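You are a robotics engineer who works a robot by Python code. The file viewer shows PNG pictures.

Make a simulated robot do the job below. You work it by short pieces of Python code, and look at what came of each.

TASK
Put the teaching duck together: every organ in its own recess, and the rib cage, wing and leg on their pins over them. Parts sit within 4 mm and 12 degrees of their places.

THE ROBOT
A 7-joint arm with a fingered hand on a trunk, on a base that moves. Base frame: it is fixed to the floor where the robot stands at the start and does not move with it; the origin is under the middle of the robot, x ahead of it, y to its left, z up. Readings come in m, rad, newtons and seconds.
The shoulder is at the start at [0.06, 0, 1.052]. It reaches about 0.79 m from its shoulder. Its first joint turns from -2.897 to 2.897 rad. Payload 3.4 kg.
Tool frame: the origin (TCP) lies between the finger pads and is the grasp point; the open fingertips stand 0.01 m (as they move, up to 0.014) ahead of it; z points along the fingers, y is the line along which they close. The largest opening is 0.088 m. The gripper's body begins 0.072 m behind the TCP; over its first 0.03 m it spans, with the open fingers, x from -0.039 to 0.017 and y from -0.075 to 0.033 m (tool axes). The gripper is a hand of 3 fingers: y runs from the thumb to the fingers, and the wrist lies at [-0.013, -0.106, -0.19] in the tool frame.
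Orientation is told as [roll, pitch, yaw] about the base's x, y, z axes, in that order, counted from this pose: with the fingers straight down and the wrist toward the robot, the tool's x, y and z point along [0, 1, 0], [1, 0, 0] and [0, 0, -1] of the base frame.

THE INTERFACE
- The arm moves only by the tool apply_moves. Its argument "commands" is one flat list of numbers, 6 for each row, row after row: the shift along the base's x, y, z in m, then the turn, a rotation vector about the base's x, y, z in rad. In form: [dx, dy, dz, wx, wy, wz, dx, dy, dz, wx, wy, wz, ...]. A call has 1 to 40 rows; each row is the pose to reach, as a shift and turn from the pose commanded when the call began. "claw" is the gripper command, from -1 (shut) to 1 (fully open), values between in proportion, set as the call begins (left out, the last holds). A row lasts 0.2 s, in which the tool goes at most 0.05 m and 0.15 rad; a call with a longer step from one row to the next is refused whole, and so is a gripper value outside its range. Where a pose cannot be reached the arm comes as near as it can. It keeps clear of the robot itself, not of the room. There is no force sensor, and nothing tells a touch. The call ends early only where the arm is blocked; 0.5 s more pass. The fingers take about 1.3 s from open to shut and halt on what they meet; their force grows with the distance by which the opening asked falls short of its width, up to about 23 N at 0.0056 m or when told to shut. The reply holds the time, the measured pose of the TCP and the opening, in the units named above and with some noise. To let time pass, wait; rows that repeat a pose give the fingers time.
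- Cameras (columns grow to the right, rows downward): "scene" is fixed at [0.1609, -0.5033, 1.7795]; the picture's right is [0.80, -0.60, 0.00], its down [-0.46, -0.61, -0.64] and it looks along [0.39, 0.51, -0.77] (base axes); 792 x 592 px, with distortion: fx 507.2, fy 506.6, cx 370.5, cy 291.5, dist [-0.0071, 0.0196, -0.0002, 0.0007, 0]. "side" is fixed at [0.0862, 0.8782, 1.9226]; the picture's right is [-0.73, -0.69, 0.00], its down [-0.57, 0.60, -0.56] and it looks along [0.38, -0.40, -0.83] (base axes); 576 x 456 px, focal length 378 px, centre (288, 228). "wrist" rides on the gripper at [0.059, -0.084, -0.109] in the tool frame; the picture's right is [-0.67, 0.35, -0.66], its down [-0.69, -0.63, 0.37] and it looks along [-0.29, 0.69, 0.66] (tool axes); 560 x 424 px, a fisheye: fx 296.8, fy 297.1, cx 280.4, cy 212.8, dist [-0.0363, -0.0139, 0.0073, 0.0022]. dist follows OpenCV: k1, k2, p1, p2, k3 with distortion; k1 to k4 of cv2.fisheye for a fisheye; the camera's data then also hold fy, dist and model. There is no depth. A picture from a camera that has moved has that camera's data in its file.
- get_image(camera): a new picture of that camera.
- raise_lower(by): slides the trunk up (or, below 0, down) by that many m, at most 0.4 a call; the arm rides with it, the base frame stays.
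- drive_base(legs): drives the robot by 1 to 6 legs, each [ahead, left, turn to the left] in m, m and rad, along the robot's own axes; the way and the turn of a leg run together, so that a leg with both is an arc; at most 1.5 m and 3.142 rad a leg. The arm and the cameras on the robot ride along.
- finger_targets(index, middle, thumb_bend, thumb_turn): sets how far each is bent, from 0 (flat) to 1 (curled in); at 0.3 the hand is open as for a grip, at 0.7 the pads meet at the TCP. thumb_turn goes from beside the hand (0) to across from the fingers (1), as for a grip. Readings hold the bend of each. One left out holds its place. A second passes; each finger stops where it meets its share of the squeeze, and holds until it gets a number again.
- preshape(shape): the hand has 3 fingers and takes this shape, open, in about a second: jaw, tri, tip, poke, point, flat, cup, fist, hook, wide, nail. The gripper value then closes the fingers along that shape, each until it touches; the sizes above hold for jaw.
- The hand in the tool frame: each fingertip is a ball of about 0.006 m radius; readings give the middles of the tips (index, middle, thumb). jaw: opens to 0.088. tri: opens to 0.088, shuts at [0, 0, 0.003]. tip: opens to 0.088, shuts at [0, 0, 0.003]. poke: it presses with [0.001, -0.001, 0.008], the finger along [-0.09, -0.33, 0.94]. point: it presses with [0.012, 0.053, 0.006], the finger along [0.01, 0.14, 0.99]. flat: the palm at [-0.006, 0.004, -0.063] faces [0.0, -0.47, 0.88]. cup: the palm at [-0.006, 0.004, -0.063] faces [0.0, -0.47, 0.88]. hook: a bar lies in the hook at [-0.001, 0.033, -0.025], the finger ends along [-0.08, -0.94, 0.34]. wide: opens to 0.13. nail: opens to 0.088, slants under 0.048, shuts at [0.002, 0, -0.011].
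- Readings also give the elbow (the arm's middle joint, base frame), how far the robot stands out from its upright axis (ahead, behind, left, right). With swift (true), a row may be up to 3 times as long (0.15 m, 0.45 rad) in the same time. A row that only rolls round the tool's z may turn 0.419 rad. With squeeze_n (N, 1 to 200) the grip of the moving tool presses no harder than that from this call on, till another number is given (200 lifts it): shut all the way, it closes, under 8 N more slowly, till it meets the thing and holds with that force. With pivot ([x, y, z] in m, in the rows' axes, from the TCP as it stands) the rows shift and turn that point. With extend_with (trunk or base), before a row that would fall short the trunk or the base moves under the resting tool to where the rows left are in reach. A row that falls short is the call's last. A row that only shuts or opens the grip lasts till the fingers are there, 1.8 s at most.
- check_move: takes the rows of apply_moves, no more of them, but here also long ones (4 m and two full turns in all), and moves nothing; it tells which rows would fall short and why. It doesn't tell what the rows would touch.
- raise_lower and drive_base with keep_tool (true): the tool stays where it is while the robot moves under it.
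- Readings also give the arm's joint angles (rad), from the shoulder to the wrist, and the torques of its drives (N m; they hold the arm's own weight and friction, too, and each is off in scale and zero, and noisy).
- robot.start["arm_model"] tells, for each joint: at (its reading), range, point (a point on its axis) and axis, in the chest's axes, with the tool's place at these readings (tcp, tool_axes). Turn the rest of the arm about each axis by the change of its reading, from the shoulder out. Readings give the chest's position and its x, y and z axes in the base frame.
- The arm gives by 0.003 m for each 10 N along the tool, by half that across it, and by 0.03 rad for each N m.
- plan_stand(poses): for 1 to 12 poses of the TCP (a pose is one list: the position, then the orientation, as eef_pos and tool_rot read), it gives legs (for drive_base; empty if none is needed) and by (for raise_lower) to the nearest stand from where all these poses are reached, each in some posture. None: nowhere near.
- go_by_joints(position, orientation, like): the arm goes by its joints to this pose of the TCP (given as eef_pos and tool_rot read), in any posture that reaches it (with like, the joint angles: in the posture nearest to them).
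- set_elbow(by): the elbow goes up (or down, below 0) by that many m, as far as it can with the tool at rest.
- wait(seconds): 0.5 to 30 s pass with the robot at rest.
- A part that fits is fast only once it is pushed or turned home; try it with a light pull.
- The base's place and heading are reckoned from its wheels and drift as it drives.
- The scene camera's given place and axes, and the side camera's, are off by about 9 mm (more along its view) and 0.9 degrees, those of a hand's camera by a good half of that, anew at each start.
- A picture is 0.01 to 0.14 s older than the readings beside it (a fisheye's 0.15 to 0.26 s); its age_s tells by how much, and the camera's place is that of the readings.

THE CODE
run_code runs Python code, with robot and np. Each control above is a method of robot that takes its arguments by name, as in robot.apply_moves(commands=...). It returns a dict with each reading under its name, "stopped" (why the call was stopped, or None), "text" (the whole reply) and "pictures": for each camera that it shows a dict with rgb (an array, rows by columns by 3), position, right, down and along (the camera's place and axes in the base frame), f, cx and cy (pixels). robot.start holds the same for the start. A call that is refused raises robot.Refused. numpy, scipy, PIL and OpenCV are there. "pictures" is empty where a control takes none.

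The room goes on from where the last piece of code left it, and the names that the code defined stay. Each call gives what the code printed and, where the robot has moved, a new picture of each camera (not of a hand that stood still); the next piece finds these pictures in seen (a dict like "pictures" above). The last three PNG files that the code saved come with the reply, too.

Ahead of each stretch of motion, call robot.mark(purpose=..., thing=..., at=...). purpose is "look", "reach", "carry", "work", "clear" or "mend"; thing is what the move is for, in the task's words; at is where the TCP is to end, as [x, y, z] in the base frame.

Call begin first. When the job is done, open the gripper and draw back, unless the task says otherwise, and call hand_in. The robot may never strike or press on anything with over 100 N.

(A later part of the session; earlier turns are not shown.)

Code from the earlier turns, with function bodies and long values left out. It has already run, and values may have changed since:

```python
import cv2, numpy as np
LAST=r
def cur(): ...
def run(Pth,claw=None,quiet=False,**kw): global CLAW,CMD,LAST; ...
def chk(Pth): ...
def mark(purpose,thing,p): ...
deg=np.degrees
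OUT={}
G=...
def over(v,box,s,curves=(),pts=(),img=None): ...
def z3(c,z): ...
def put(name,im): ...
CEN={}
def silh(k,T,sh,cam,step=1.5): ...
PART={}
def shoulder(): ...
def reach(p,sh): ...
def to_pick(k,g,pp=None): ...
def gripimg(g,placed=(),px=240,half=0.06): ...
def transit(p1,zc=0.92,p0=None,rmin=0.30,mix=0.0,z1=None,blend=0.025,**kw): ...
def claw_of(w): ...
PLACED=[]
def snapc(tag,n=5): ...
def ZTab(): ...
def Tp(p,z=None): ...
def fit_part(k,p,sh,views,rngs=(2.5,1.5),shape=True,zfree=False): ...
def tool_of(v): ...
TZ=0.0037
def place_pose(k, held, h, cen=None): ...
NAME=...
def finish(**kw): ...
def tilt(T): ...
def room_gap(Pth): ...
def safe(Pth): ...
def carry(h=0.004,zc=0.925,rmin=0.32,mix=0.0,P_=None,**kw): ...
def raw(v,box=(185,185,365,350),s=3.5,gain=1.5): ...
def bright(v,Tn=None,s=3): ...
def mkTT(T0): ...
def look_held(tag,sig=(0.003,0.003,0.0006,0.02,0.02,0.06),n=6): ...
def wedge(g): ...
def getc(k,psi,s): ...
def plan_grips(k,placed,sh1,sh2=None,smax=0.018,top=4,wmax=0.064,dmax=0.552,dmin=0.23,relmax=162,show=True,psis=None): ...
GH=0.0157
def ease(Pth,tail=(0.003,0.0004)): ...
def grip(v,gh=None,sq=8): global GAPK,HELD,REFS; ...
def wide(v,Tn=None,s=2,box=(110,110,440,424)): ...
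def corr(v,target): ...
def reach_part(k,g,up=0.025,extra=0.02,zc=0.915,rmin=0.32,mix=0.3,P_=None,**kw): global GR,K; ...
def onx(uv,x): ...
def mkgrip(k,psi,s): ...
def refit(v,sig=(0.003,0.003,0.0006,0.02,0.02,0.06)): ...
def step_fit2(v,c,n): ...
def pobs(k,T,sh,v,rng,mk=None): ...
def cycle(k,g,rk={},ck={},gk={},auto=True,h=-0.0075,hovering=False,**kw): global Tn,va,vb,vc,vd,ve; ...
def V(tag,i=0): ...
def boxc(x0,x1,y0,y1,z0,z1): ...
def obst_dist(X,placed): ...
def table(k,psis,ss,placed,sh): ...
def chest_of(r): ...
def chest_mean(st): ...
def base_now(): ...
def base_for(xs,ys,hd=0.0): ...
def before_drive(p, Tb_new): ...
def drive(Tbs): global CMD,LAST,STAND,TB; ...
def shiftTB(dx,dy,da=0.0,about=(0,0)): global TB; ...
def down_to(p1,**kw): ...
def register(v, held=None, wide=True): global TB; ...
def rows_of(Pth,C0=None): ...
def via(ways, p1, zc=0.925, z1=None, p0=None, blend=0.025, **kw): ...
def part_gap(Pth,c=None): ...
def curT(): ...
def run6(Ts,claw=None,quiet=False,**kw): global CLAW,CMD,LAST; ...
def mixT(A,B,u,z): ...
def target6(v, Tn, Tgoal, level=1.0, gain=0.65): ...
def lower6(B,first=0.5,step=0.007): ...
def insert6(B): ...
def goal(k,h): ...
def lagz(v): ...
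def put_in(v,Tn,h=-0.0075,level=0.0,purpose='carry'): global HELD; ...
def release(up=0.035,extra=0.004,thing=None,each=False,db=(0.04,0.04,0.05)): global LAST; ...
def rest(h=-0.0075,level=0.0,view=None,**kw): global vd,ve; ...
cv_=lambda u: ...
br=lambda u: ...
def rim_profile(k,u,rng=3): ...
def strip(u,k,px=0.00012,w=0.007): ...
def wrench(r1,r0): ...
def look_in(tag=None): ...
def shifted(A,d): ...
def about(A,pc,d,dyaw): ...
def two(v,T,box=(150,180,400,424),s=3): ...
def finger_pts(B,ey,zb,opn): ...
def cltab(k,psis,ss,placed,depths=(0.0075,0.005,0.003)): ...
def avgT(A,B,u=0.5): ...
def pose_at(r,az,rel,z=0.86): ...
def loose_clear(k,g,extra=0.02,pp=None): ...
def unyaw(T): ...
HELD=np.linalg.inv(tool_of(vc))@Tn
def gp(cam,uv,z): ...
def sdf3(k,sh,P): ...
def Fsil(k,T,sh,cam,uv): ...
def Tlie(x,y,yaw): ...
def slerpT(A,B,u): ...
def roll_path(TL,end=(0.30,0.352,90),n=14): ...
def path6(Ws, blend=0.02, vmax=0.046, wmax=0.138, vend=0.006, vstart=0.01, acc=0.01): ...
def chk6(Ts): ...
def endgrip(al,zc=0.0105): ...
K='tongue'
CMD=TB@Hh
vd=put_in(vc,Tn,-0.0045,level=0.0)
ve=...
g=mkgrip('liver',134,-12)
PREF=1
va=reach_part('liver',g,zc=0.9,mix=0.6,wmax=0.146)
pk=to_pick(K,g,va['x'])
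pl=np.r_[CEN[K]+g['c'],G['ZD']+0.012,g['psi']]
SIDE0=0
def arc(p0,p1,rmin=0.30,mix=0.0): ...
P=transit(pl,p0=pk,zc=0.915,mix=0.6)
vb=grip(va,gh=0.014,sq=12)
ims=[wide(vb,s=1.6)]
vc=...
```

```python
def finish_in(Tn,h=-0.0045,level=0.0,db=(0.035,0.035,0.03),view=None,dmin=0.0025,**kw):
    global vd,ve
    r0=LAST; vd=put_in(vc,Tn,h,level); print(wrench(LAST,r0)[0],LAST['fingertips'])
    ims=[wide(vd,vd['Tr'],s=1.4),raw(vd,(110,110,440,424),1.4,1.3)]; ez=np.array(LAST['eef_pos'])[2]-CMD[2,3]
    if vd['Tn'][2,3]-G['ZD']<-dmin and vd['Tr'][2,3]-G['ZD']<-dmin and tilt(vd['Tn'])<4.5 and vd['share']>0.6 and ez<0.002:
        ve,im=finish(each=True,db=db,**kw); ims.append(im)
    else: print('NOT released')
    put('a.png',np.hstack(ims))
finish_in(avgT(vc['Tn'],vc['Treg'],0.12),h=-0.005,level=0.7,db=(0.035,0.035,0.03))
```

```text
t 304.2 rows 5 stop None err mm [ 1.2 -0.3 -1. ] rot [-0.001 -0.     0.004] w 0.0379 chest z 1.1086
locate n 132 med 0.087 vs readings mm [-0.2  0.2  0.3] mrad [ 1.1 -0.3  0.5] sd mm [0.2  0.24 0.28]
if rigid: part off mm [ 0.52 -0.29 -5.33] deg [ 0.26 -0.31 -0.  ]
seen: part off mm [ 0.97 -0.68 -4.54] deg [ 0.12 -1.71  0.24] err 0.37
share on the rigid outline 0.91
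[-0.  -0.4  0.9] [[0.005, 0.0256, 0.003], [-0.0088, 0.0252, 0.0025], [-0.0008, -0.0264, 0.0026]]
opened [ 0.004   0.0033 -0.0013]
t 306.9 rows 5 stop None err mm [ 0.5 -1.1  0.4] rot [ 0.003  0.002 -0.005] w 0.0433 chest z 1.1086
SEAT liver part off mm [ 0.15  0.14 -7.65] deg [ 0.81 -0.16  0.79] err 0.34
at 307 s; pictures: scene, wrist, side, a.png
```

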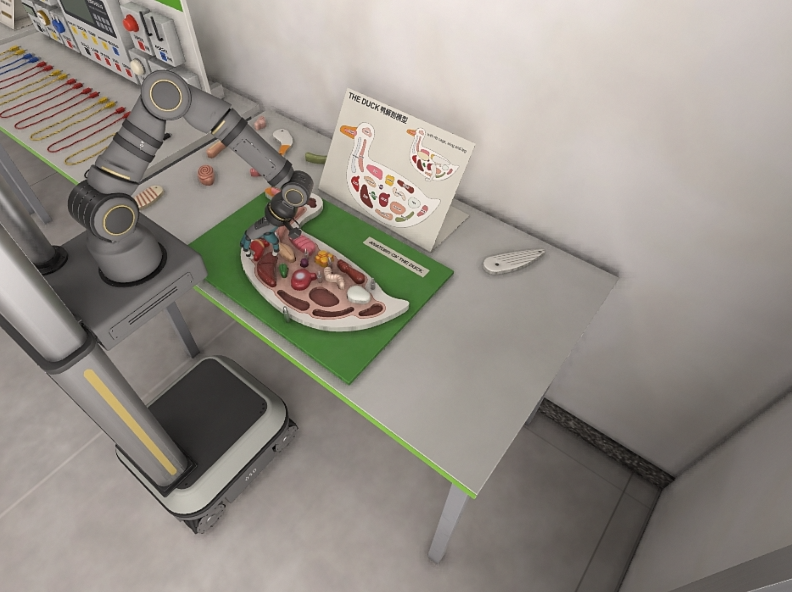

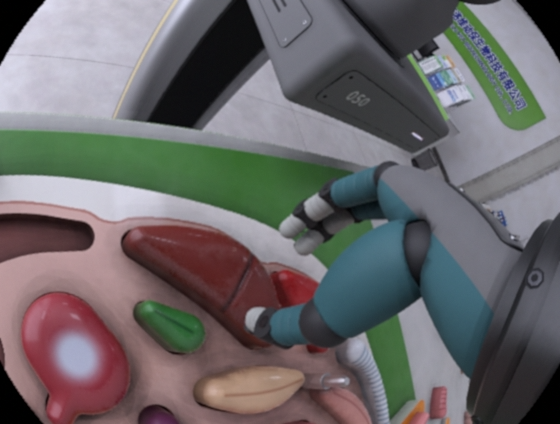

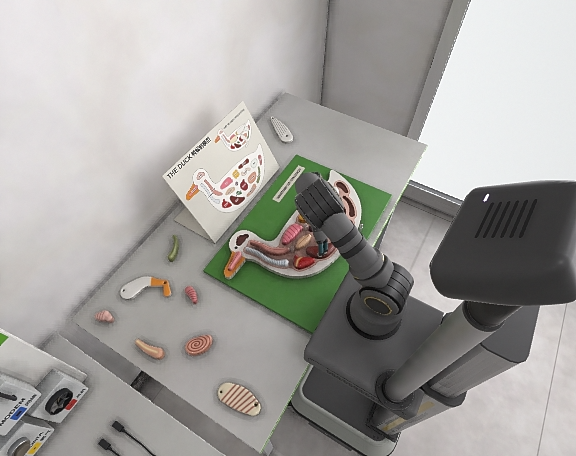

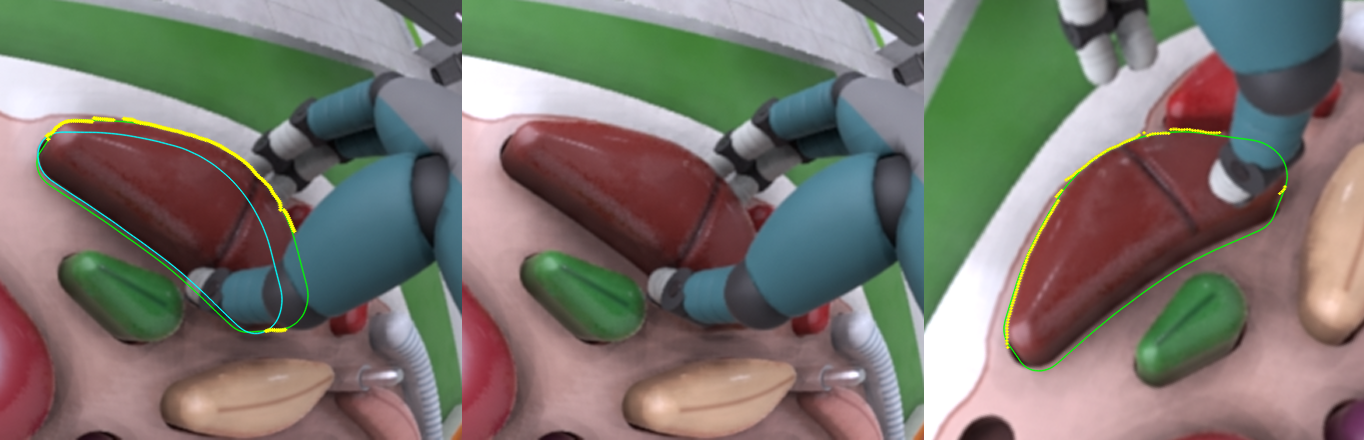

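```python
shB=np.array([0.08,0.29,1.109]); ims=[]
for k,ex in (('cloaca',[]),('caecum',['cloaca']),('duodenum',['caecum']),('gut',['caecum','duodenum']),('brain',[])):
    sel=plan_grips(k,PLACED+ex,shB,top=5,relmax=181); ims.append(np.hstack([gripimg(g,PLACED+ex,260,0.07) for g in sel]+[np.zeros((260,260,3),np.uint8)]*(5-len(sel))))
put('a.png',np.vstack(ims))
```

```text
cloaca cost 7.7 psi -25 s 3 w 57.9 fx 0.09 tq 1.4 stab -159 dev [ 22. -22.   5.] clear [27.4 38.2 31. ] reach [0.297 0.492] rel [-56.  63.]
  cloaca cost 9.6 psi -120 s 13 w 26.1 fx 0.07 tq -6.3 stab -78 dev [14.  3. -5.] clear [42.3 41.7  0.1] reach [0.456 0.47 ] rel [-147.  -52.]
  cloaca cost 13.6 psi -85 s 7 w 24.2 fx -0.01 tq 6.6 stab 1 dev [ -3. -24.  14.] clear [42.7 41.7 -2.3] reach [0.401 0.442] rel [-117.   -9.]
  cloaca cost 15.2 psi -140 s 7 w 30.2 fx -0.01 tq -15.5 stab -87 dev [ 26.   9. -18.] clear [41.5 39.9  4.2] reach [0.472 0.496] rel [-163.  -74.]
  cloaca cost 16.0 psi -105 s -9 w 19.2 fx -0.20 tq 7.0 stab 4 dev [-15. -28.  11.] clear [41.4 38.6 -0.4] reach [0.423 0.44 ] rel [-137.  -32.]
  caecum cost 1.6 psi 30 s 11 w 15.7 fx -0.04 tq -3.2 stab 1 dev [-6.  8. -4.] clear [44.9 31.8 71.9] reach [0.408 0.518] rel [ 20. 124.]
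  caecum cost 2.1 psi 40 s -3 w 14.3 fx -0.03 tq -3.8 stab 0 dev [-2.  8. -5.] clear [36.9 23.4 57.1] reach [0.425 0.542] rel [ 34. 132.]
  caecum cost 7.7 psi 40 s -17 w 14.3 fx 0.08 tq -8.8 stab 29 dev [  8.  23. -12.] clear [24.4 11.  42. ] reach [0.435 0.551] rel [ 35. 131.]
  caecum cost 9.2 psi 10 s 19 w 18.5 fx -0.01 tq -12.2 stab 19 dev [ 11.  24. -18.] clear [44.1 31.9 58.4] reach [0.397 0.478] rel [ -7. 107.]
  caecum cost 12.0 psi 50 s 11 w 16.1 fx -0.19 tq 6.8 stab -2 dev [-29. -13.  11.] clear [41.6 40.4 66.5] reach [0.431 0.543] rel [ 44. 141.]
  duodenum cost 5.8 psi -175 s -7 w 19.8 fx -0.21 tq -2.0 stab 9 dev [-4. -8. -6.] clear [ 4.9 18.7  3.9] reach [0.431 0.361] rel [  67. -106.]
  duodenum cost 6.9 psi 5 s 3 w 21.5 fx 0.21 tq -3.3 stab 8 dev [ 5. 11.  4.] clear [3.  8.1 6.9] reach [0.527 0.393] rel [-136.  107.]
  duodenum cost 7.9 psi -150 s 19 w 26.6 fx -0.11 tq 6.8 stab -29 dev [ -7. -25.  11.] clear [17.   3.7 10.9] reach [0.451 0.342] rel [ 91. -80.]
  duodenum cost 8.9 psi 5 s 17 w 18.6 fx 0.15 tq -0.0 stab 5 dev [-4.  5.  8.] clear [ 0.3  1.5 20.3] reach [0.537 0.379] rel [-135.  108.]
  duodenum cost 9.7 psi 20 s -15 w 25.1 fx 0.20 tq 4.0 stab 7 dev [-4. -3. 15.] clear [ 7.8 14.8  1.2] reach [0.491 0.434] rel [-125.  119.]
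  gut cost 2.3 psi 0 s 1 w 46.2 fx 0.00 tq -0.1 stab -25 dev [ 0. -4.  2.] clear [9.9 2.2 1.6] reach [0.324 0.425] rel [-103.   94.]
  gut cost 12.2 psi -175 s 1 w 45.9 fx 0.06 tq 2.4 stab -12 dev [  4. -10.   6.] clear [-2.2 -1.5  9. ] reach [0.375 0.432] rel [ 118. -111.]
  gut cost 13.6 psi 20 s 7 w 48.7 fx 0.06 tq 12.8 stab -38 dev [ -4. -20.  16.] clear [1.5 6.1 0.1] reach [0.294 0.453] rel [-83. 112.]
  gut cost 20.4 psi -20 s -7 w 48.7 fx -0.10 tq -15.7 stab -21 dev [ 15.   5. -16.] clear [ 3.3  6.3 -1.1] reach [0.351 0.396] rel [-122.   74.]
  gut cost 24.4 psi 0 s 15 w 45.2 fx 0.17 tq -2.4 stab -26 dev [10.  0.  4.] clear [ 4.4  8.3 -4.5] reach [0.337 0.411] rel [-103.   94.]
  brain cost 7.4 psi 115 s -3 w 40.0 fx -0.04 tq -10.2 stab -17 dev [ 34. -20. -10.] clear [ 9.4  8.6 41.9] reach [0.533 0.441] rel [ 32. 146.]
  brain cost 10.4 psi 80 s 5 w 52.7 fx 0.09 tq 4.9 stab -174 dev [ 24. -29.   9.] clear [12.9 24.8 27.5] reach [0.508 0.398] rel [-10. 119.]
  brain cost 15.7 psi 40 s 7 w 29.5 fx 0.32 tq 12.0 stab 31 dev [ -7. -14.  27.] clear [35.  48.8  3. ] reach [0.548 0.327] rel [-57.  81.]
  brain cost 24.6 psi 140 s 13 w 23.2 fx 0.37 tq -16.0 stab 110 dev [ 25.  33. -11.] clear [ 1.5  3.3 40.8] reach [0.552 0.457] rel [ 60. 168.]
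  brain cost 28.6 psi 60 s 1 w 46.6 fx -0.05 tq 22.6 stab -123 dev [-13. -34.  22.] clear [28.9 44.5 19.2] reach [0.516 0.369] rel [-34. 101.]
at 307 s; pictures: a.png
```

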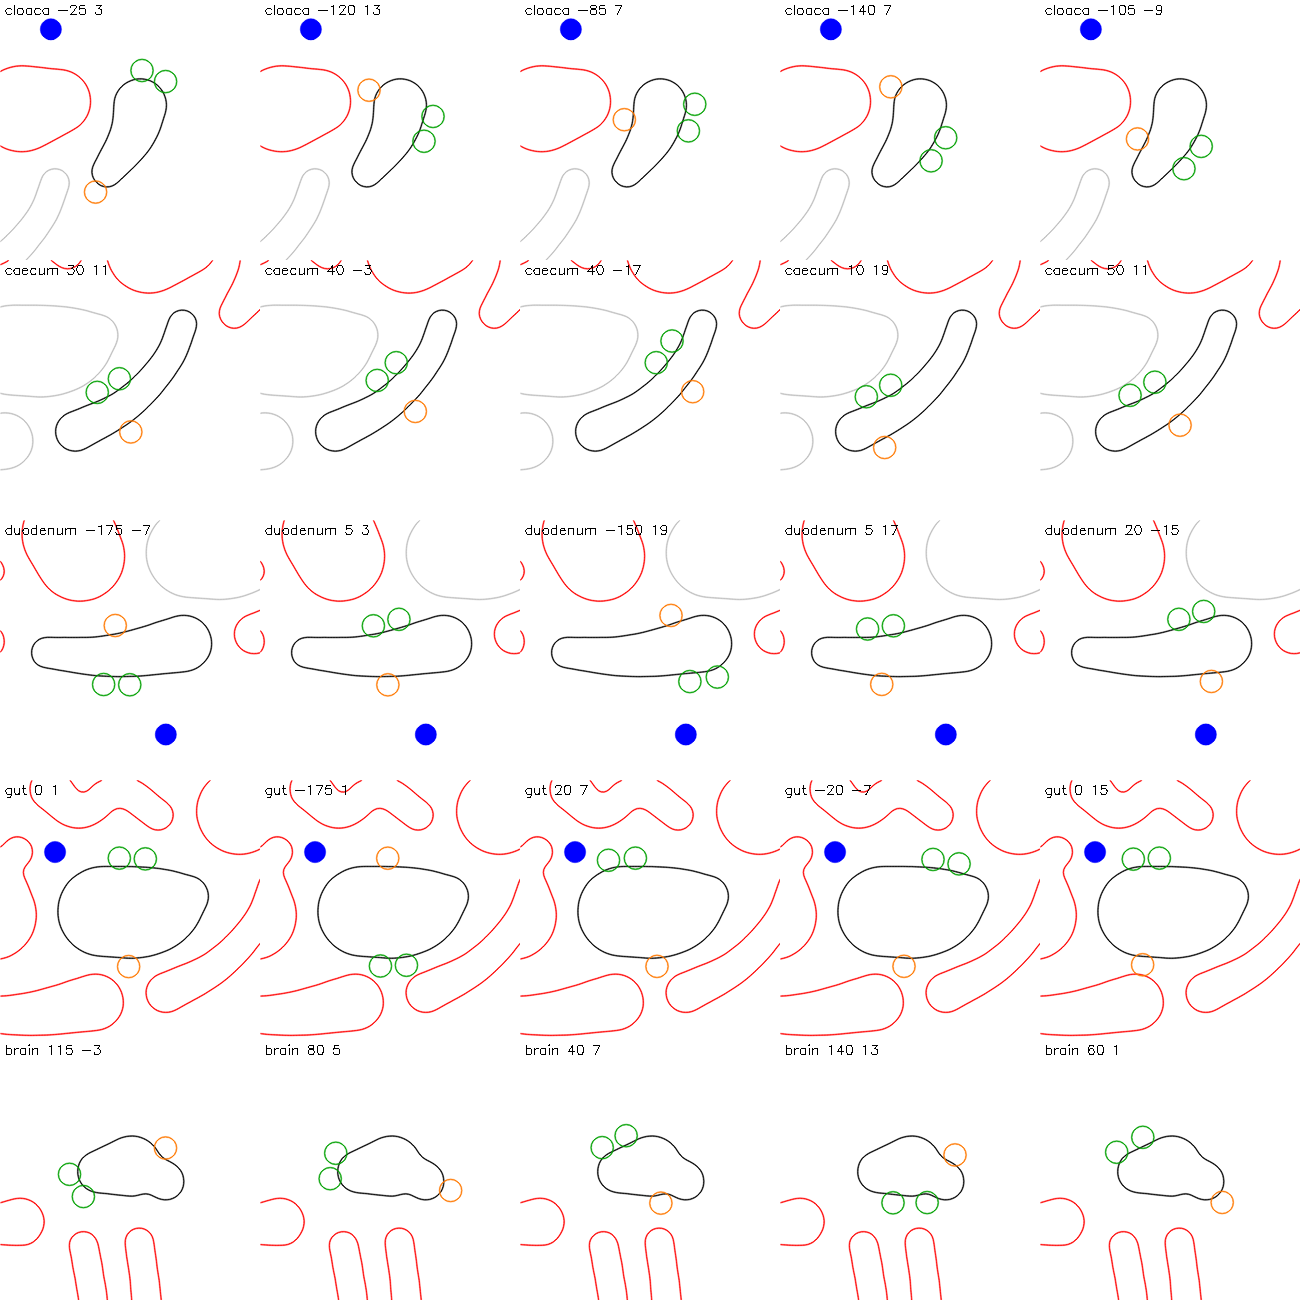

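```python
for psi in (100,105,110,115,120):
    for s in (-5,-4,-3,-2,-1):
        g=mkgrip('brain',psi,s); print(psi,s,'w %.1f fx %.2f tq %.1f'%(g['w']*1e3,wedge(g)[0],wedge(g)[1]*1e3),deg(g['dev']).round(),'dy %.1f'%((g['y'][0]-g['y'][1])*1e3),end=' | ')
    print()
put('a.png',np.hstack([gripimg(mkgrip('brain',a,b),PLACED,360,0.04) for a,b in((105,-3),(110,-4),(115,-3),(115,-5))]))
```

```text
100 -5 w 42.0 fx -1.75 tq -25.5 [  8. -47. -52.] dy 4.9 | 100 -4 w 43.7 fx -1.59 tq -27.4 [ 12. -43. -51.] dy 3.8 | 100 -3 w 45.1 fx -1.32 tq -27.5 [ 16. -37. -48.] dy 2.7 | 100 -2 w 46.4 fx -1.10 tq -26.3 [ 20. -33. -44.] dy 1.7 | 100 -1 w 47.3 fx -0.90 tq -25.9 [ 24. -28. -40.] dy 0.7 | 
105 -5 w 40.6 fx -0.99 tq -13.3 [ 14. -40. -35.] dy 3.3 | 105 -4 w 41.7 fx -1.12 tq -23.1 [ 18. -35. -43.] dy 2.2 | 105 -3 w 42.9 fx -1.17 tq -28.8 [ 21. -31. -47.] dy 1.2 | 105 -2 w 44.0 fx -1.05 tq -31.1 [ 26. -27. -46.] dy 0.2 | 105 -1 w 45.0 fx -0.88 tq -30.9 [ 30. -23. -44.] dy -0.8 | 
110 -5 w 40.1 fx -0.41 tq -5.8 [ 20. -33. -15.] dy 1.8 | 110 -4 w 40.6 fx -0.45 tq -10.3 [ 23. -29. -21.] dy 0.8 | 110 -3 w 41.0 fx -0.54 tq -18.2 [ 29. -25. -30.] dy -0.2 | 110 -2 w 41.7 fx -0.68 tq -25.7 [ 32. -22. -38.] dy -1.3 | 110 -1 w 42.4 fx -0.68 tq -31.6 [ 37. -18. -42.] dy -2.3 | 
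115 -5 w 39.8 fx -0.19 tq -5.3 [ 25. -28.  -9.] dy 0.3 | 115 -4 w 39.9 fx -0.09 tq -7.6 [ 30. -24.  -9.] dy -0.7 | 115 -3 w 40.0 fx -0.04 tq -10.2 [ 34. -20. -10.] dy -1.7 | 115 -2 w 40.0 fx -0.03 tq -15.4 [ 39. -16. -16.] dy -2.8 | 115 -1 w 40.1 fx -0.12 tq -22.2 [ 43. -13. -25.] dy -3.9 | 
120 -5 w 39.3 fx -0.05 tq -7.7 [ 31. -23.  -8.] dy -1.1 | 120 -4 w 39.2 fx 0.07 tq -8.9 [ 35. -19.  -6.] dy -2.1 | 120 -3 w 39.1 fx 0.21 tq -10.1 [ 40. -15.  -4.] dy -3.2 | 120 -2 w 38.8 fx 0.31 tq -12.0 [ 43. -11.  -4.] dy -4.3 | 120 -1 w 38.5 fx 0.39 tq -15.1 [48. -7. -6.] dy -5.5 |
at 307 s; pictures: a.png
```

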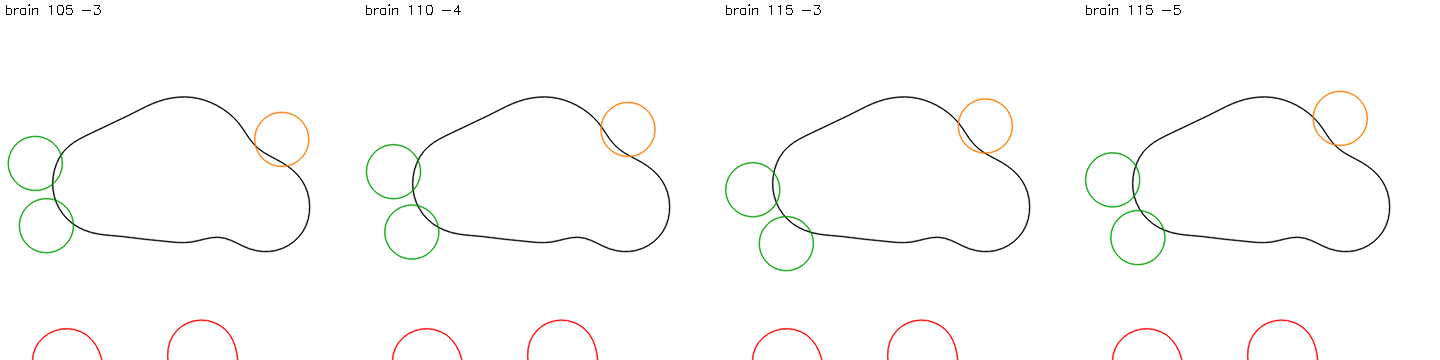

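```python
g=mkgrip('brain',117,-5.5); print(wedge(g),deg(g['dev']),g['w'])
pk=to_pick('brain',g); pk[2]=0.90; TbB=base_for(0.085,0.285); p0=before_drive(pk,TbB); print(pk,p0,reach(p0,shoulder()))
SIDE0=1; PREF=0
P=ease(transit(p0,zc=0.905,mix=0.6,wmax=0.146)); SIDE0=0; safe(P)
mark('reach',NAME['brain'],pk); run(P,claw=claw_of(g['w']+0.02),squeeze_n=8)
r=drive([TbB]); print(cur())
v=snapc('R4'); a,d=register(v)
put('a.png',over(v,(0,0,560,424),2,[(silh(k,Tp(PART[k]['p']),PART[k]['sh'],v['cam'])[0],(0,255,0),True) for k in('brain','duodenum')]))
```

```text
(np.float64(-0.20095855703361598), np.float64(-0.005859986252659681)) [ 25.4159 -27.8843  -9.8698] 0.039544098137989564
[0.6139 0.5885 0.9    1.0002] [0.4307 0.5246 0.9    1.0004] (np.float64(0.525567889226768), np.float64(0.5942725233629984), np.float64(0.4061662097687462))
t 311.2 rows 18 stop None err mm [-1.8 -0.2 -1.5] rot [-0.002  0.004 -0.001] w 0.0585 q [-0.709, 1.105, -0.571, 1.068, -1.88, -0.784, 1.874] chest z 1.1086
legs [[0.183, 0.064, -0.0]] stop None t 313.0 ride-along vs reading mm [-0.1  0.3 -2.2] [0.636, 0.279, 0.354, 0.276]
shoulder [0.0866 0.2871 1.1083]
[0.6162 0.5901 0.9    0.9986]
locate n 0 med 0.000 vs readings mm [0. 0. 0.] mrad [ 0.  0. -0.] sd mm [4.03 4.04 4.02]
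inliers 0 stand off mm [-0.1 -0.3  0.9] mrad 0.3
at 313 s; pictures: scene, wrist, side, a.png
```

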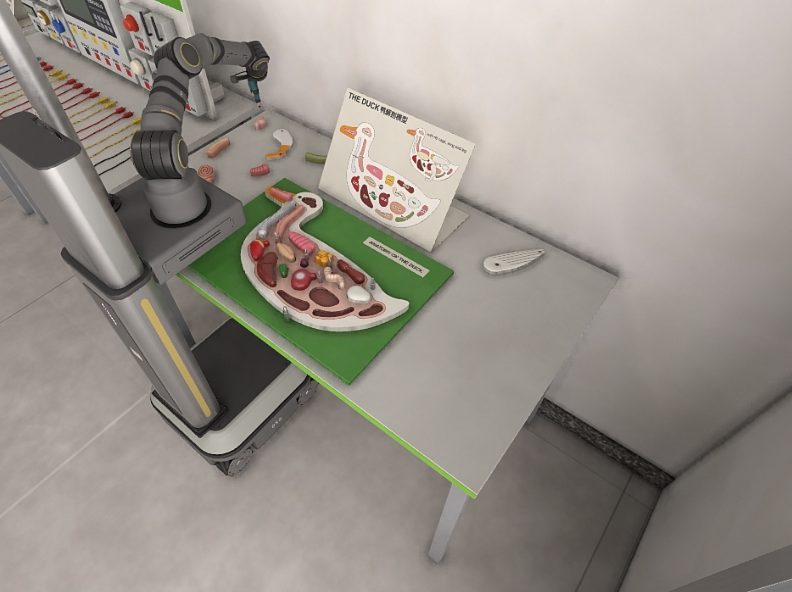

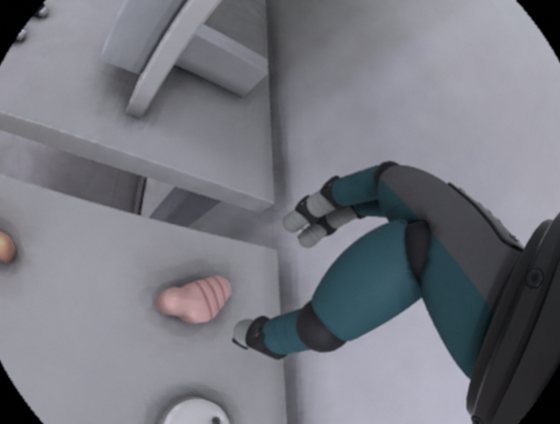

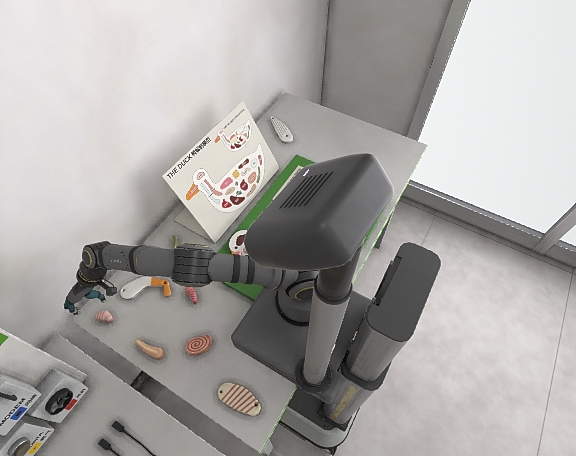

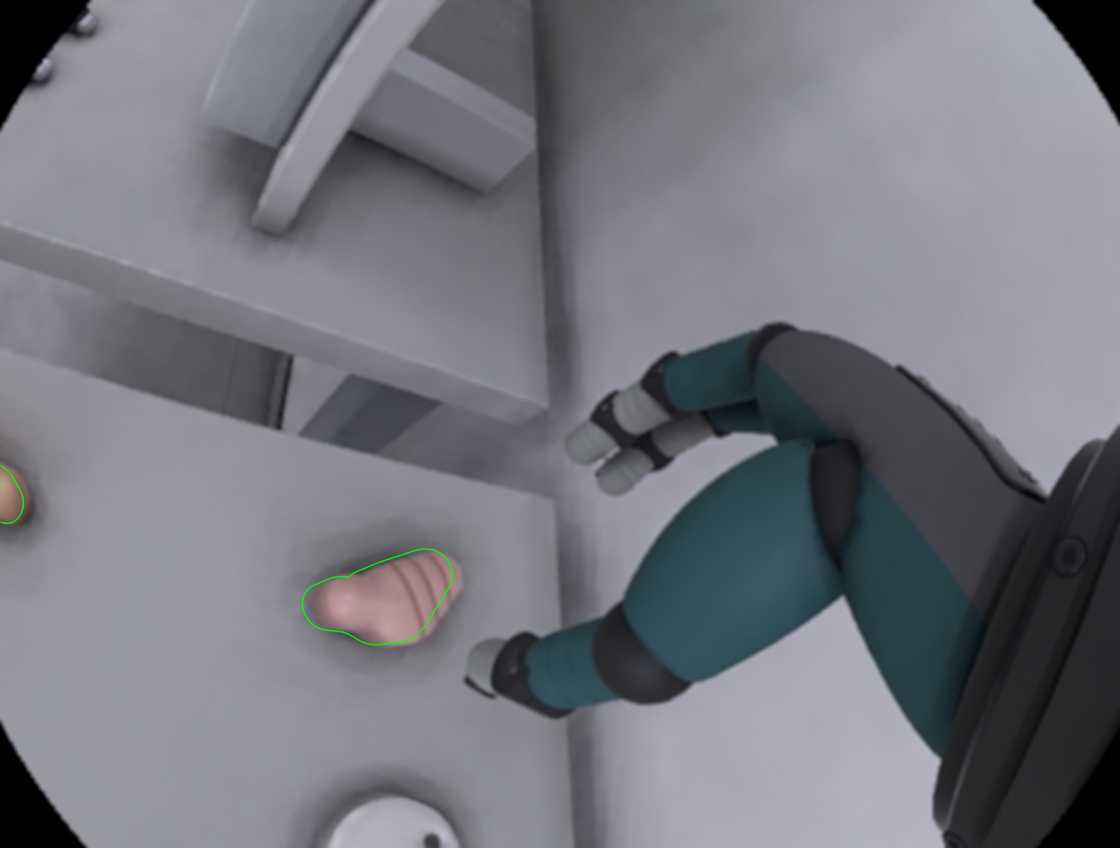

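```python
x,e,n=fit_part('brain',PART['brain']['p'],PART['brain']['sh'],[v],(6,3,1.5),shape=False); print((x[:3]-PART['brain']['p']).round(4),e,n)
PART['brain']['p']=x[:3]
g=mkgrip('brain',118,-4.5); print(wedge(g),deg(g['dev'])); pk=to_pick('brain',g); pk[2]=ZTab()+GH+TZ+0.025
va=reach_part('brain',g,P_=down_to(pk))
put('a.png',over(va,(130,150,400,400),2.5,[(silh(K,Tp(va['x']),va['x'][3:7],va['cam'])[0],(0,255,0),True)]))
```

```text
[ 0.0038 -0.0001 -0.0531] 0.26544031630697884 127
(np.float64(-0.04648085133170882), np.float64(-0.007296270304752441)) [ 30.5976 -22.895   -7.4629]
gap to card 0.236, wall 0.035
t 314.4 rows 6 stop None err mm [-0.1 -1.4 -0.7] rot [-0.001 -0.001 -0.002] w 0.0585 q [-0.684, 1.21, -0.522, 1.047, -1.806, -0.689, 1.812] chest z 1.108
locate n 0 med 0.000 vs readings mm [0. 0. 0.] mrad [ 0.  0. -0.] sd mm [0.85 0.88 0.84]
seen brain shift mm [-0.1 -0.8] deg -0.2 err 0.25 n 162 [ 1.3 17.   7.8  8.2]
at 314 s; pictures: scene, wrist, side, a.png
```

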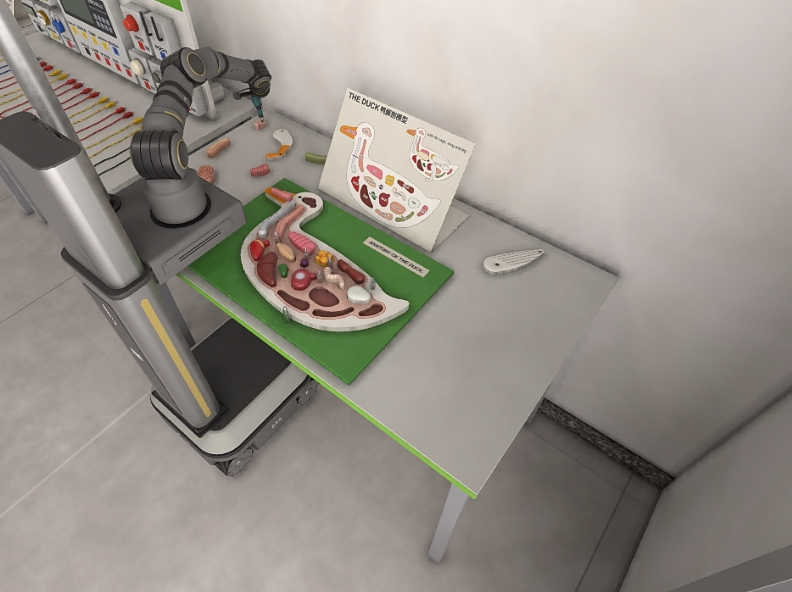

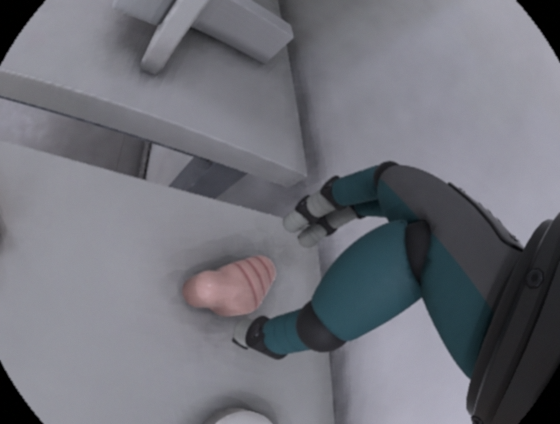

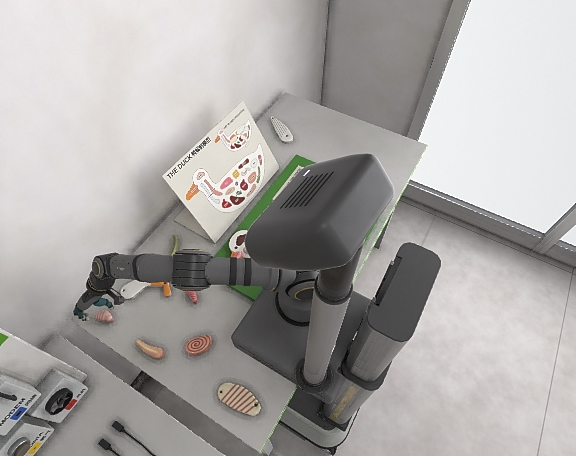

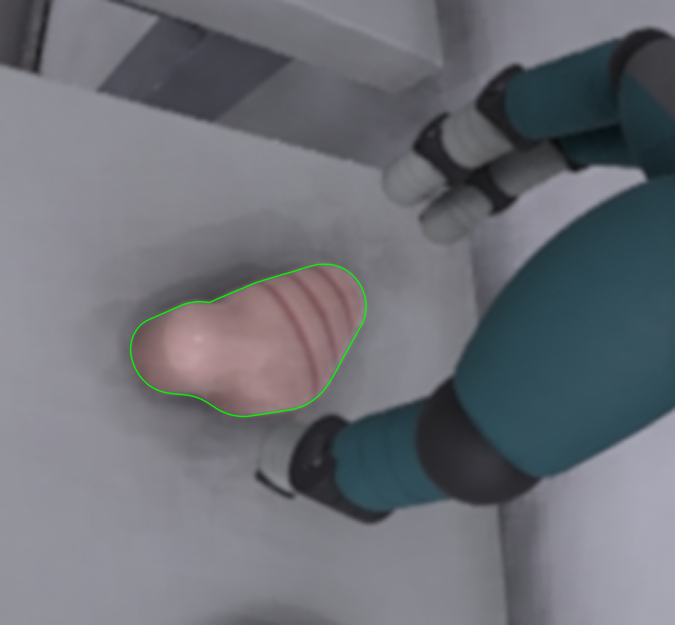

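```python
vb=grip(va,gh=0.0125,sq=7); ims=[bright(vb,s=2.2)]
try:
    assert vb['e']<0.45 and LAST['width']>g['w']-0.009
    pl=place_pose(K,HELD,0.024); print(pl,deg(pl[3]))
    P=ease(via([(0.52,0.46,72),(0.43,0.30,97)],pl,zc=0.87,z1=0.895)); safe(P); print(part_gap(P)); mark('carry',NAME[K],place_pose(K,HELD,-0.005)); r=run(P); print(r['fingertips'])
    v=snapc('over brain high'); a,d=register(v,HELD)
    ims.append(over(v,(165,170,365,370),2.2,[(z3(OUT[K],G['ZD']),(0,255,255),True),(silh(K,tool_of(v)@HELD,PART[K]['sh'],v['cam'])[0],(0,255,0),True)]))
finally: put('a.png',np.hstack(ims))
```

```text
t 317.2 rows 1 stop None err mm [-0.9 -1.8 -0.3] rot [-0.001 -0.001  0.001] w 0.0358 q [-0.665, 1.279, -0.494, 1.004, -1.775, -0.656, 1.777] chest z 1.108
[[0.0051, 0.0211, 0.0024], [-0.0099, 0.0251, 0.0032], [-0.0008, -0.0248, 0.0023]]
locate n 0 med 0.000 vs readings mm [0. 0. 0.] mrad [ 0. -0. -0.] sd mm [0.85 0.88 0.84]
fit6 brain d mm [ 0.85 -1.09  0.1 ] deg [-0.02 -0.05 -4.36] err 0.41 n 133 sd [0.15 0.08 0.18 0.21 0.22 0.23]
tips gap, height [-0.4 -0.8 -1.8] [12.6 11.8 12.8] share 0.65
[0.3954 0.157  0.8718 2.1385] 122.52421905601376
gap to card 0.075, wall 0.035
(0.081, 0.061)
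t 321.8 rows 18 stop None err mm [-0.3 -1.1 -1.6] rot [ 0.001  0.003 -0.005] w 0.035 q [0.002, 0.894, -0.654, 1.667, -2.419, -1.477, 0.03] chest z 1.1094
[[0.0052, 0.0188, 0.0023], [-0.0099, 0.0251, 0.0032], [-0.0008, -0.0248, 0.0023]]
locate n 91 med 0.117 vs readings mm [-0.4  1.2 -0.2] mrad [ 0.1 -1.5  1.9] sd mm [0.47 0.34 0.59]
inliers 85 stand off mm [ 0.2 -0.7  0.7] mrad 0.7
at 322 s; pictures: scene, wrist, side, a.png
```

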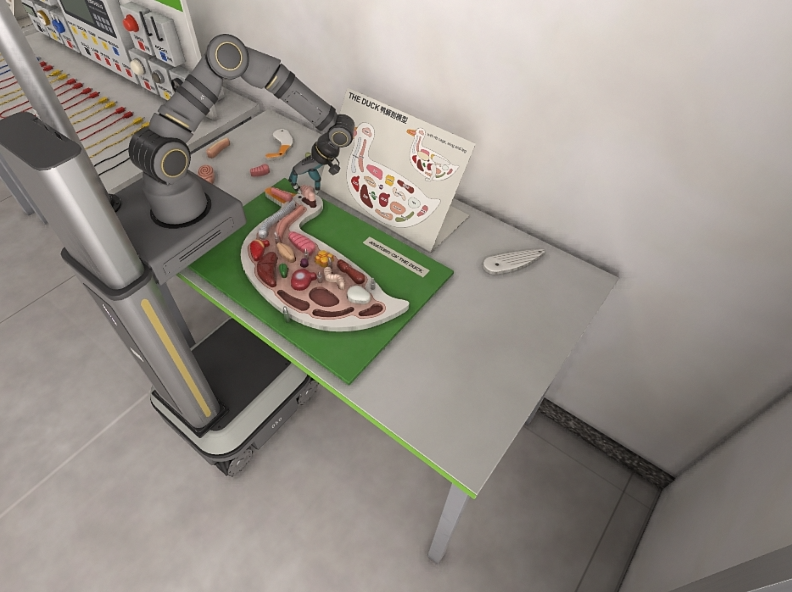

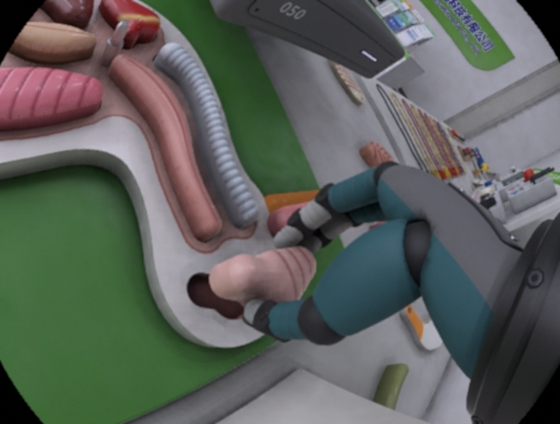

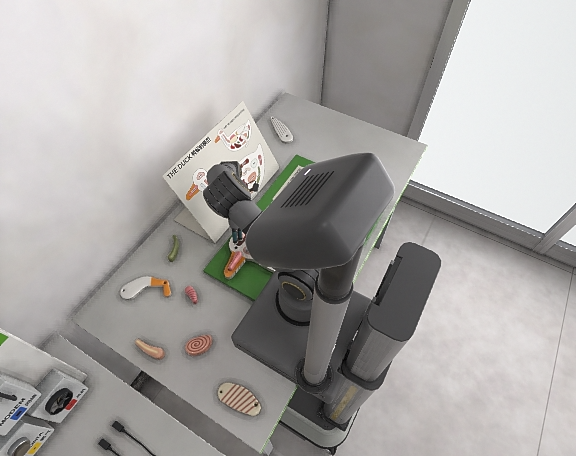

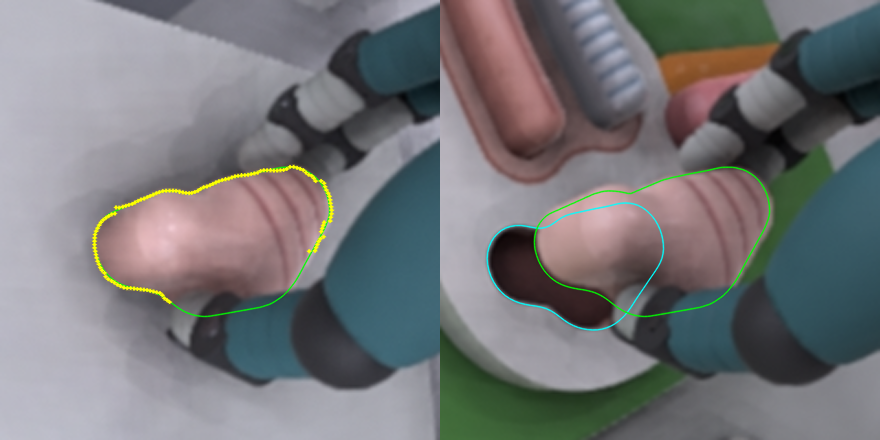

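```python
shiftTB(0.5*d[0],0.5*d[1])
vc,Tn=look_held('over brain high',(0.003,0.003,0.0008,0.03,0.03,0.1)); Tn=avgT(Tn,vc['Treg'],0.2); HELD=np.linalg.inv(tool_of(vc))@Tn; ims=[bright(vc,s=2.2)]
try:
    assert vc['share']>0.6
    B=target6(vc,Tn,goal(K,0.0035),level=0.5); mark('carry',NAME[K],B[:3,3]); r=run6(lower6(B)); print(r['fingertips'])
    vc,Tn=look_held('over brain',(0.002,0.002,0.0006,0.02,0.02,0.06)); ims+=[bright(vc,s=2.2),raw(vc,(165,170,365,370),2.2,1.2)]
finally: put('a.png',np.hstack(ims))
```

```text
fit6 brain d mm [0.01 0.62 0.42] deg [-0.66 -0.56 -2.42] err 0.23 n 130 sd [0.06 0.24 0.35 0.64 0.55 0.25]
locate n 93 med 0.119 vs readings mm [-0.3  0.8 -0.2] mrad [ 0.1 -1.6  1.5] sd mm [0.35 0.28 0.45]
in hand moved mm [-0.4  0.3 -0.4] deg [ 0.9 -0.1  2.4] err 0.23 share 0.94 tips [-1.3 -1.1 -1.4] [12.6 11.8 12. ]
part off mm [ 0.08  0.72 23.25] deg [-0.47 -0.54 -2.63] worst 1.1
 region: part off mm [-0.06  0.72 22.94] deg [-0.2  -0.8  -1.86]
t 322.7 rows 4 stop None err mm [ 1.  -2.  -1.3] rot [-0.002 -0.003  0.002] w 0.035 chest z 1.1094
[[0.0052, 0.0188, 0.0023], [-0.0099, 0.0251, 0.0032], [-0.0008, -0.0248, 0.0023]]
fit6 brain d mm [ 0.05 -0.09  0.21] deg [-0.45 -0.29 -0.25] err 0.29 n 128 sd [0.06 0.23 0.33 0.58 0.54 0.25]
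locate n 50 med 0.101 vs readings mm [-0.2  0.7  0.9] mrad [ 1.4  1.3 -1.3] sd mm [0.56 0.73 0.51]
in hand moved mm [ 0.  -0.2 -0.2] deg [0.5 0.  0.2] err 0.29 share 0.88 tips [-1.2 -1.  -1.5] [12.7 11.9 11.7]
part off mm [ 0.76 -0.84  5.02] deg [-0.84 -0.73 -0.07] worst 1.1
 region: part off mm [ 0.34 -0.86  4.92] deg [-0.33 -0.28  0.71]
at 323 s; pictures: scene, wrist, side, a.png
```

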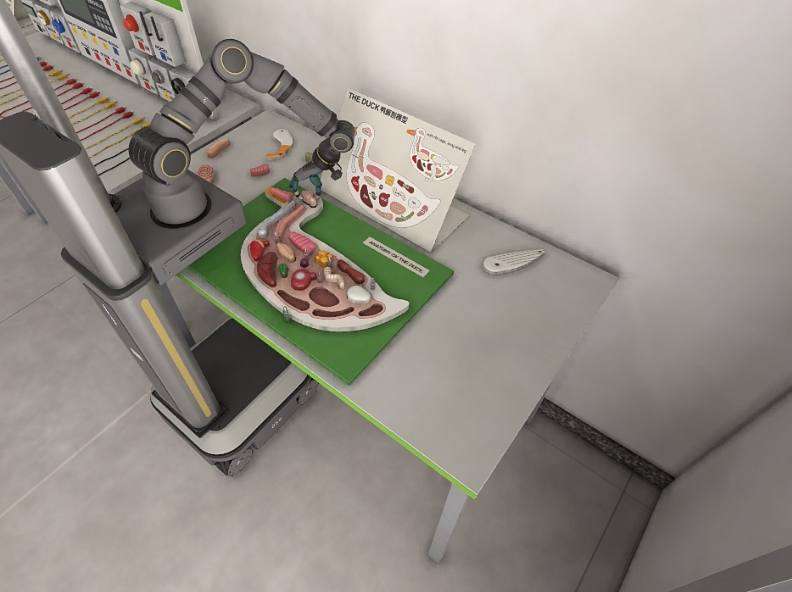

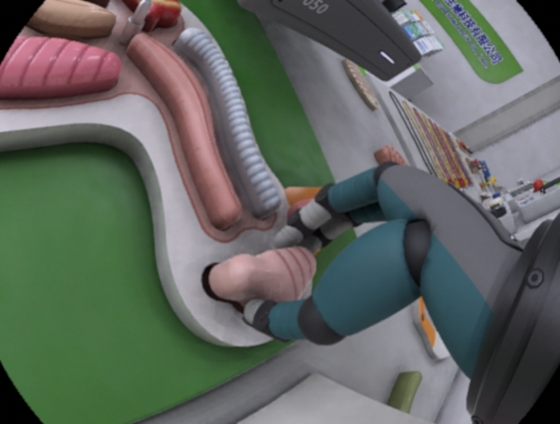

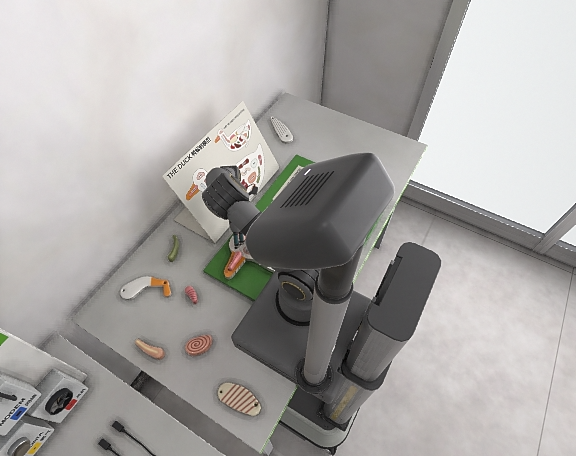

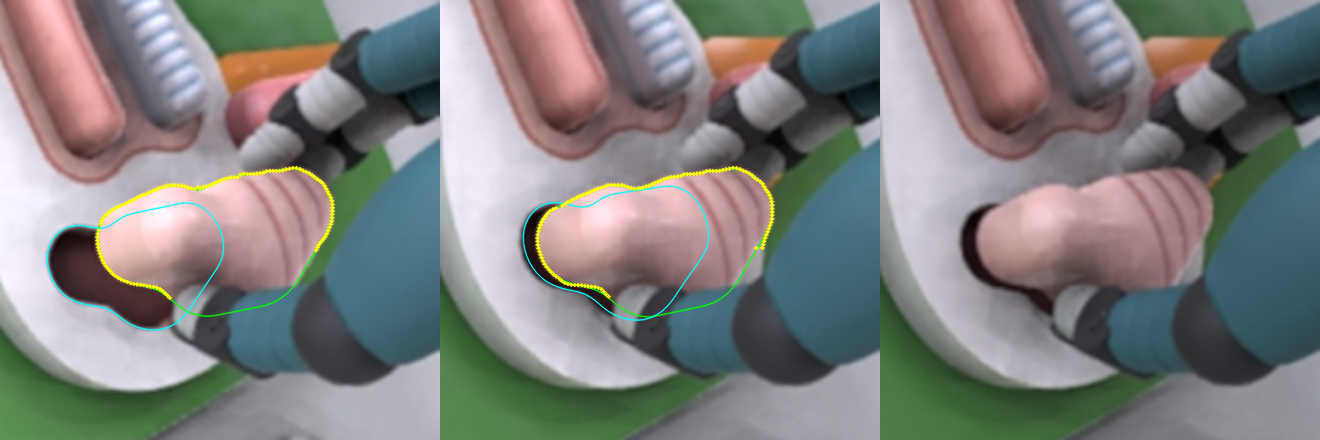

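```python
Tn=avgT(vc['Tn'],vc['Treg'],0.3); Tn=shifted(Tn,[0,0.0004,-0.0005])
finish_in(Tn,h=-0.005,level=0.0,db=(0.035,0.035,0.035))
```

```text
t 323.8 rows 4 stop None err mm [-0.4 -1.1 -0.1] rot [-0.002 -0.003  0.003] w 0.0349 chest z 1.1094
locate n 39 med 0.052 vs readings mm [0.5 0.  0.2] mrad [-0.2 -0.  -0.1] sd mm [0.64 0.8  0.54]
if rigid: part off mm [ 0.16 -0.32 -4.79] deg [-0.81 -0.71  0.16]
seen: part off mm [ 0.15 -0.69 -4.32] deg [-0.8  -0.21 -0.07] err 0.30
share on the rigid outline 0.99
[-0.   0.2  0.1] [[0.0052, 0.0188, 0.0023], [-0.0099, 0.0251, 0.0032], [-0.0008, -0.0248, 0.0023]]
opened [ 0.004   0.004  -0.0026]
t 326.4 rows 5 stop None err mm [-0.4 -0.3 -1.8] rot [-0.     0.003  0.003] w 0.0354 chest z 1.1094
SEAT brain part off mm [ 0.18 -0.19 -8.17] deg [-0.2  -0.29  1.45] err 0.39
at 326 s; pictures: scene, wrist, side, a.png
```

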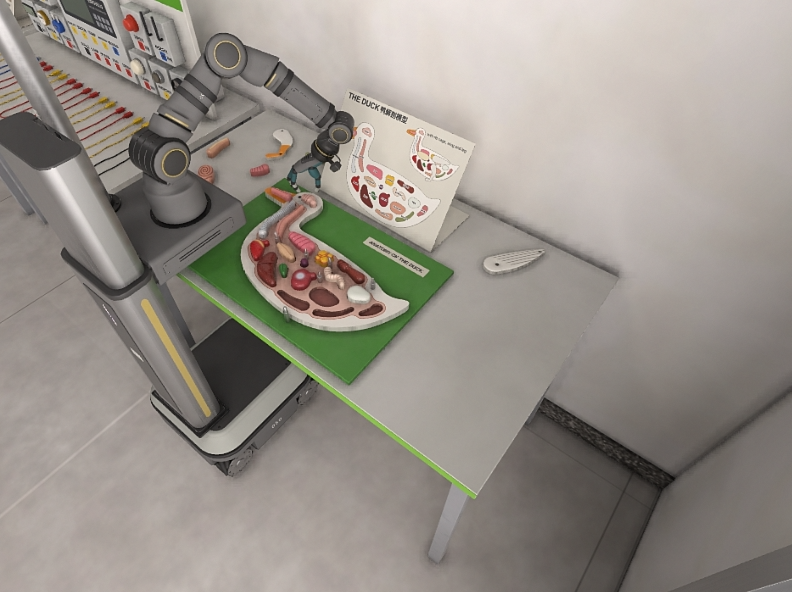

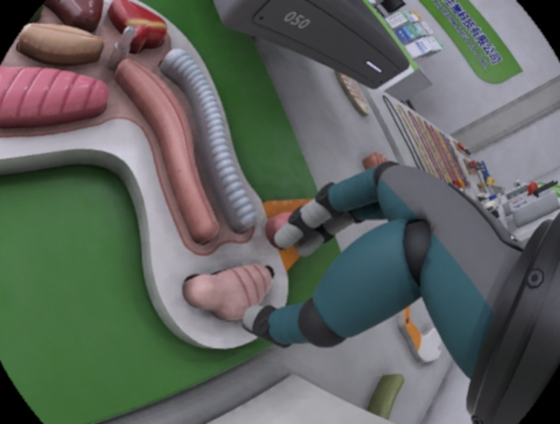

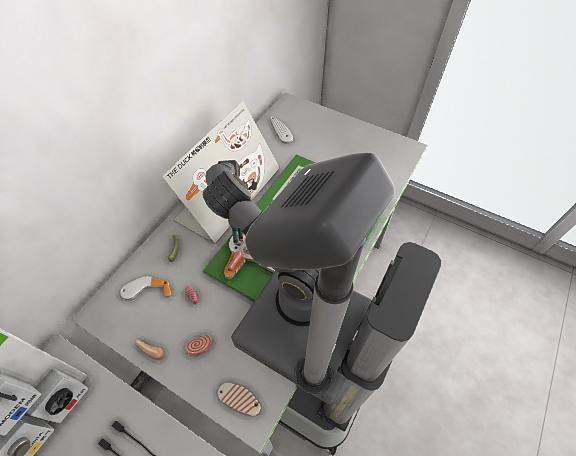

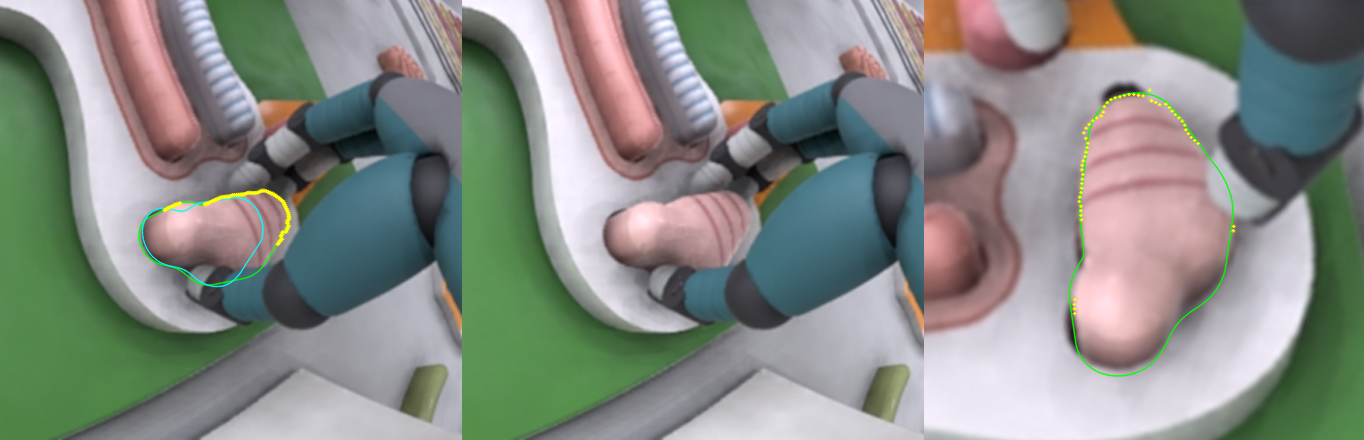

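```python
cltab('caecum',[30,33,36],[0,3,6],PLACED,depths=(0.009,))
g=mkgrip('caecum',33,3); pk=to_pick('caecum',g); pk[2]=ZTab()+GH+TZ+0.025; print(pk,deg(pk[3]))
P=via([(0.42,0.245,92),(0.50,0.295,52)],pk,zc=0.895,z1=0.875); print(len(P),room_gap(P))
va=reach_part('caecum',g,P_=P)
put('a.png',over(va,(110,110,440,424),2,[(silh(K,Tp(va['x']),va['x'][3:7],va['cam'])[0],(0,255,0),True)]))
```

```text
caecum 30 0 w 15.4 fx 0.01 tq -8.1 dy -2.9 [35.7 22.5 62.6]
caecum 30 3 w 15.4 fx -0.00 tq -6.8 dy -2.4 [38.4 25.1 64.7]
caecum 30 6 w 15.5 fx -0.04 tq -5.3 dy -1.6 [41.  27.7 66.8]
caecum 33 0 w 15.0 fx -0.01 tq -6.6 dy -2.1 [37.  23.7 61.9]
caecum 33 3 w 15.1 fx -0.03 tq -5.3 dy -1.5 [39.7 26.3 64. ]
caecum 33 6 w 15.2 fx -0.06 tq -3.8 dy -0.8 [42.3 28.8 66.1]
caecum 36 0 w 14.7 fx -0.02 tq -5.1 dy -1.3 [38.2 24.8 61.3]
caecum 36 3 w 14.8 fx -0.05 tq -3.8 dy -0.7 [41.  27.4 63.3]
caecum 36 6 w 15.0 fx -0.08 tq -2.4 dy 0.1 [43.7 30.  65.4]
[0.5766 0.2928 0.8452 0.3212] 18.403400048679913
17 (np.float64(0.028735671922403408), np.float64(0.06344035207500756))
gap to card 0.029, wall 0.063
t 330.3 rows 19 stop None err mm [ 0.6 -0.1 -0.2] rot [-0.001  0.     0.006] w 0.0352 q [-0.37, 0.834, -0.55, 1.833, -1.307, -0.541, 1.244] chest z 1.1094
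locate n 0 med 0.000 vs readings mm [ 0. -0.  0.] mrad [ 0.  0. -0.] sd mm [0.85 0.88 0.84]
seen caecum shift mm [ 1.9 -1.7] deg -0.1 err 0.25 n 161 [ 1.6 16.6  7.6 10.1]
at 330 s; pictures: scene, wrist, side, a.png
```

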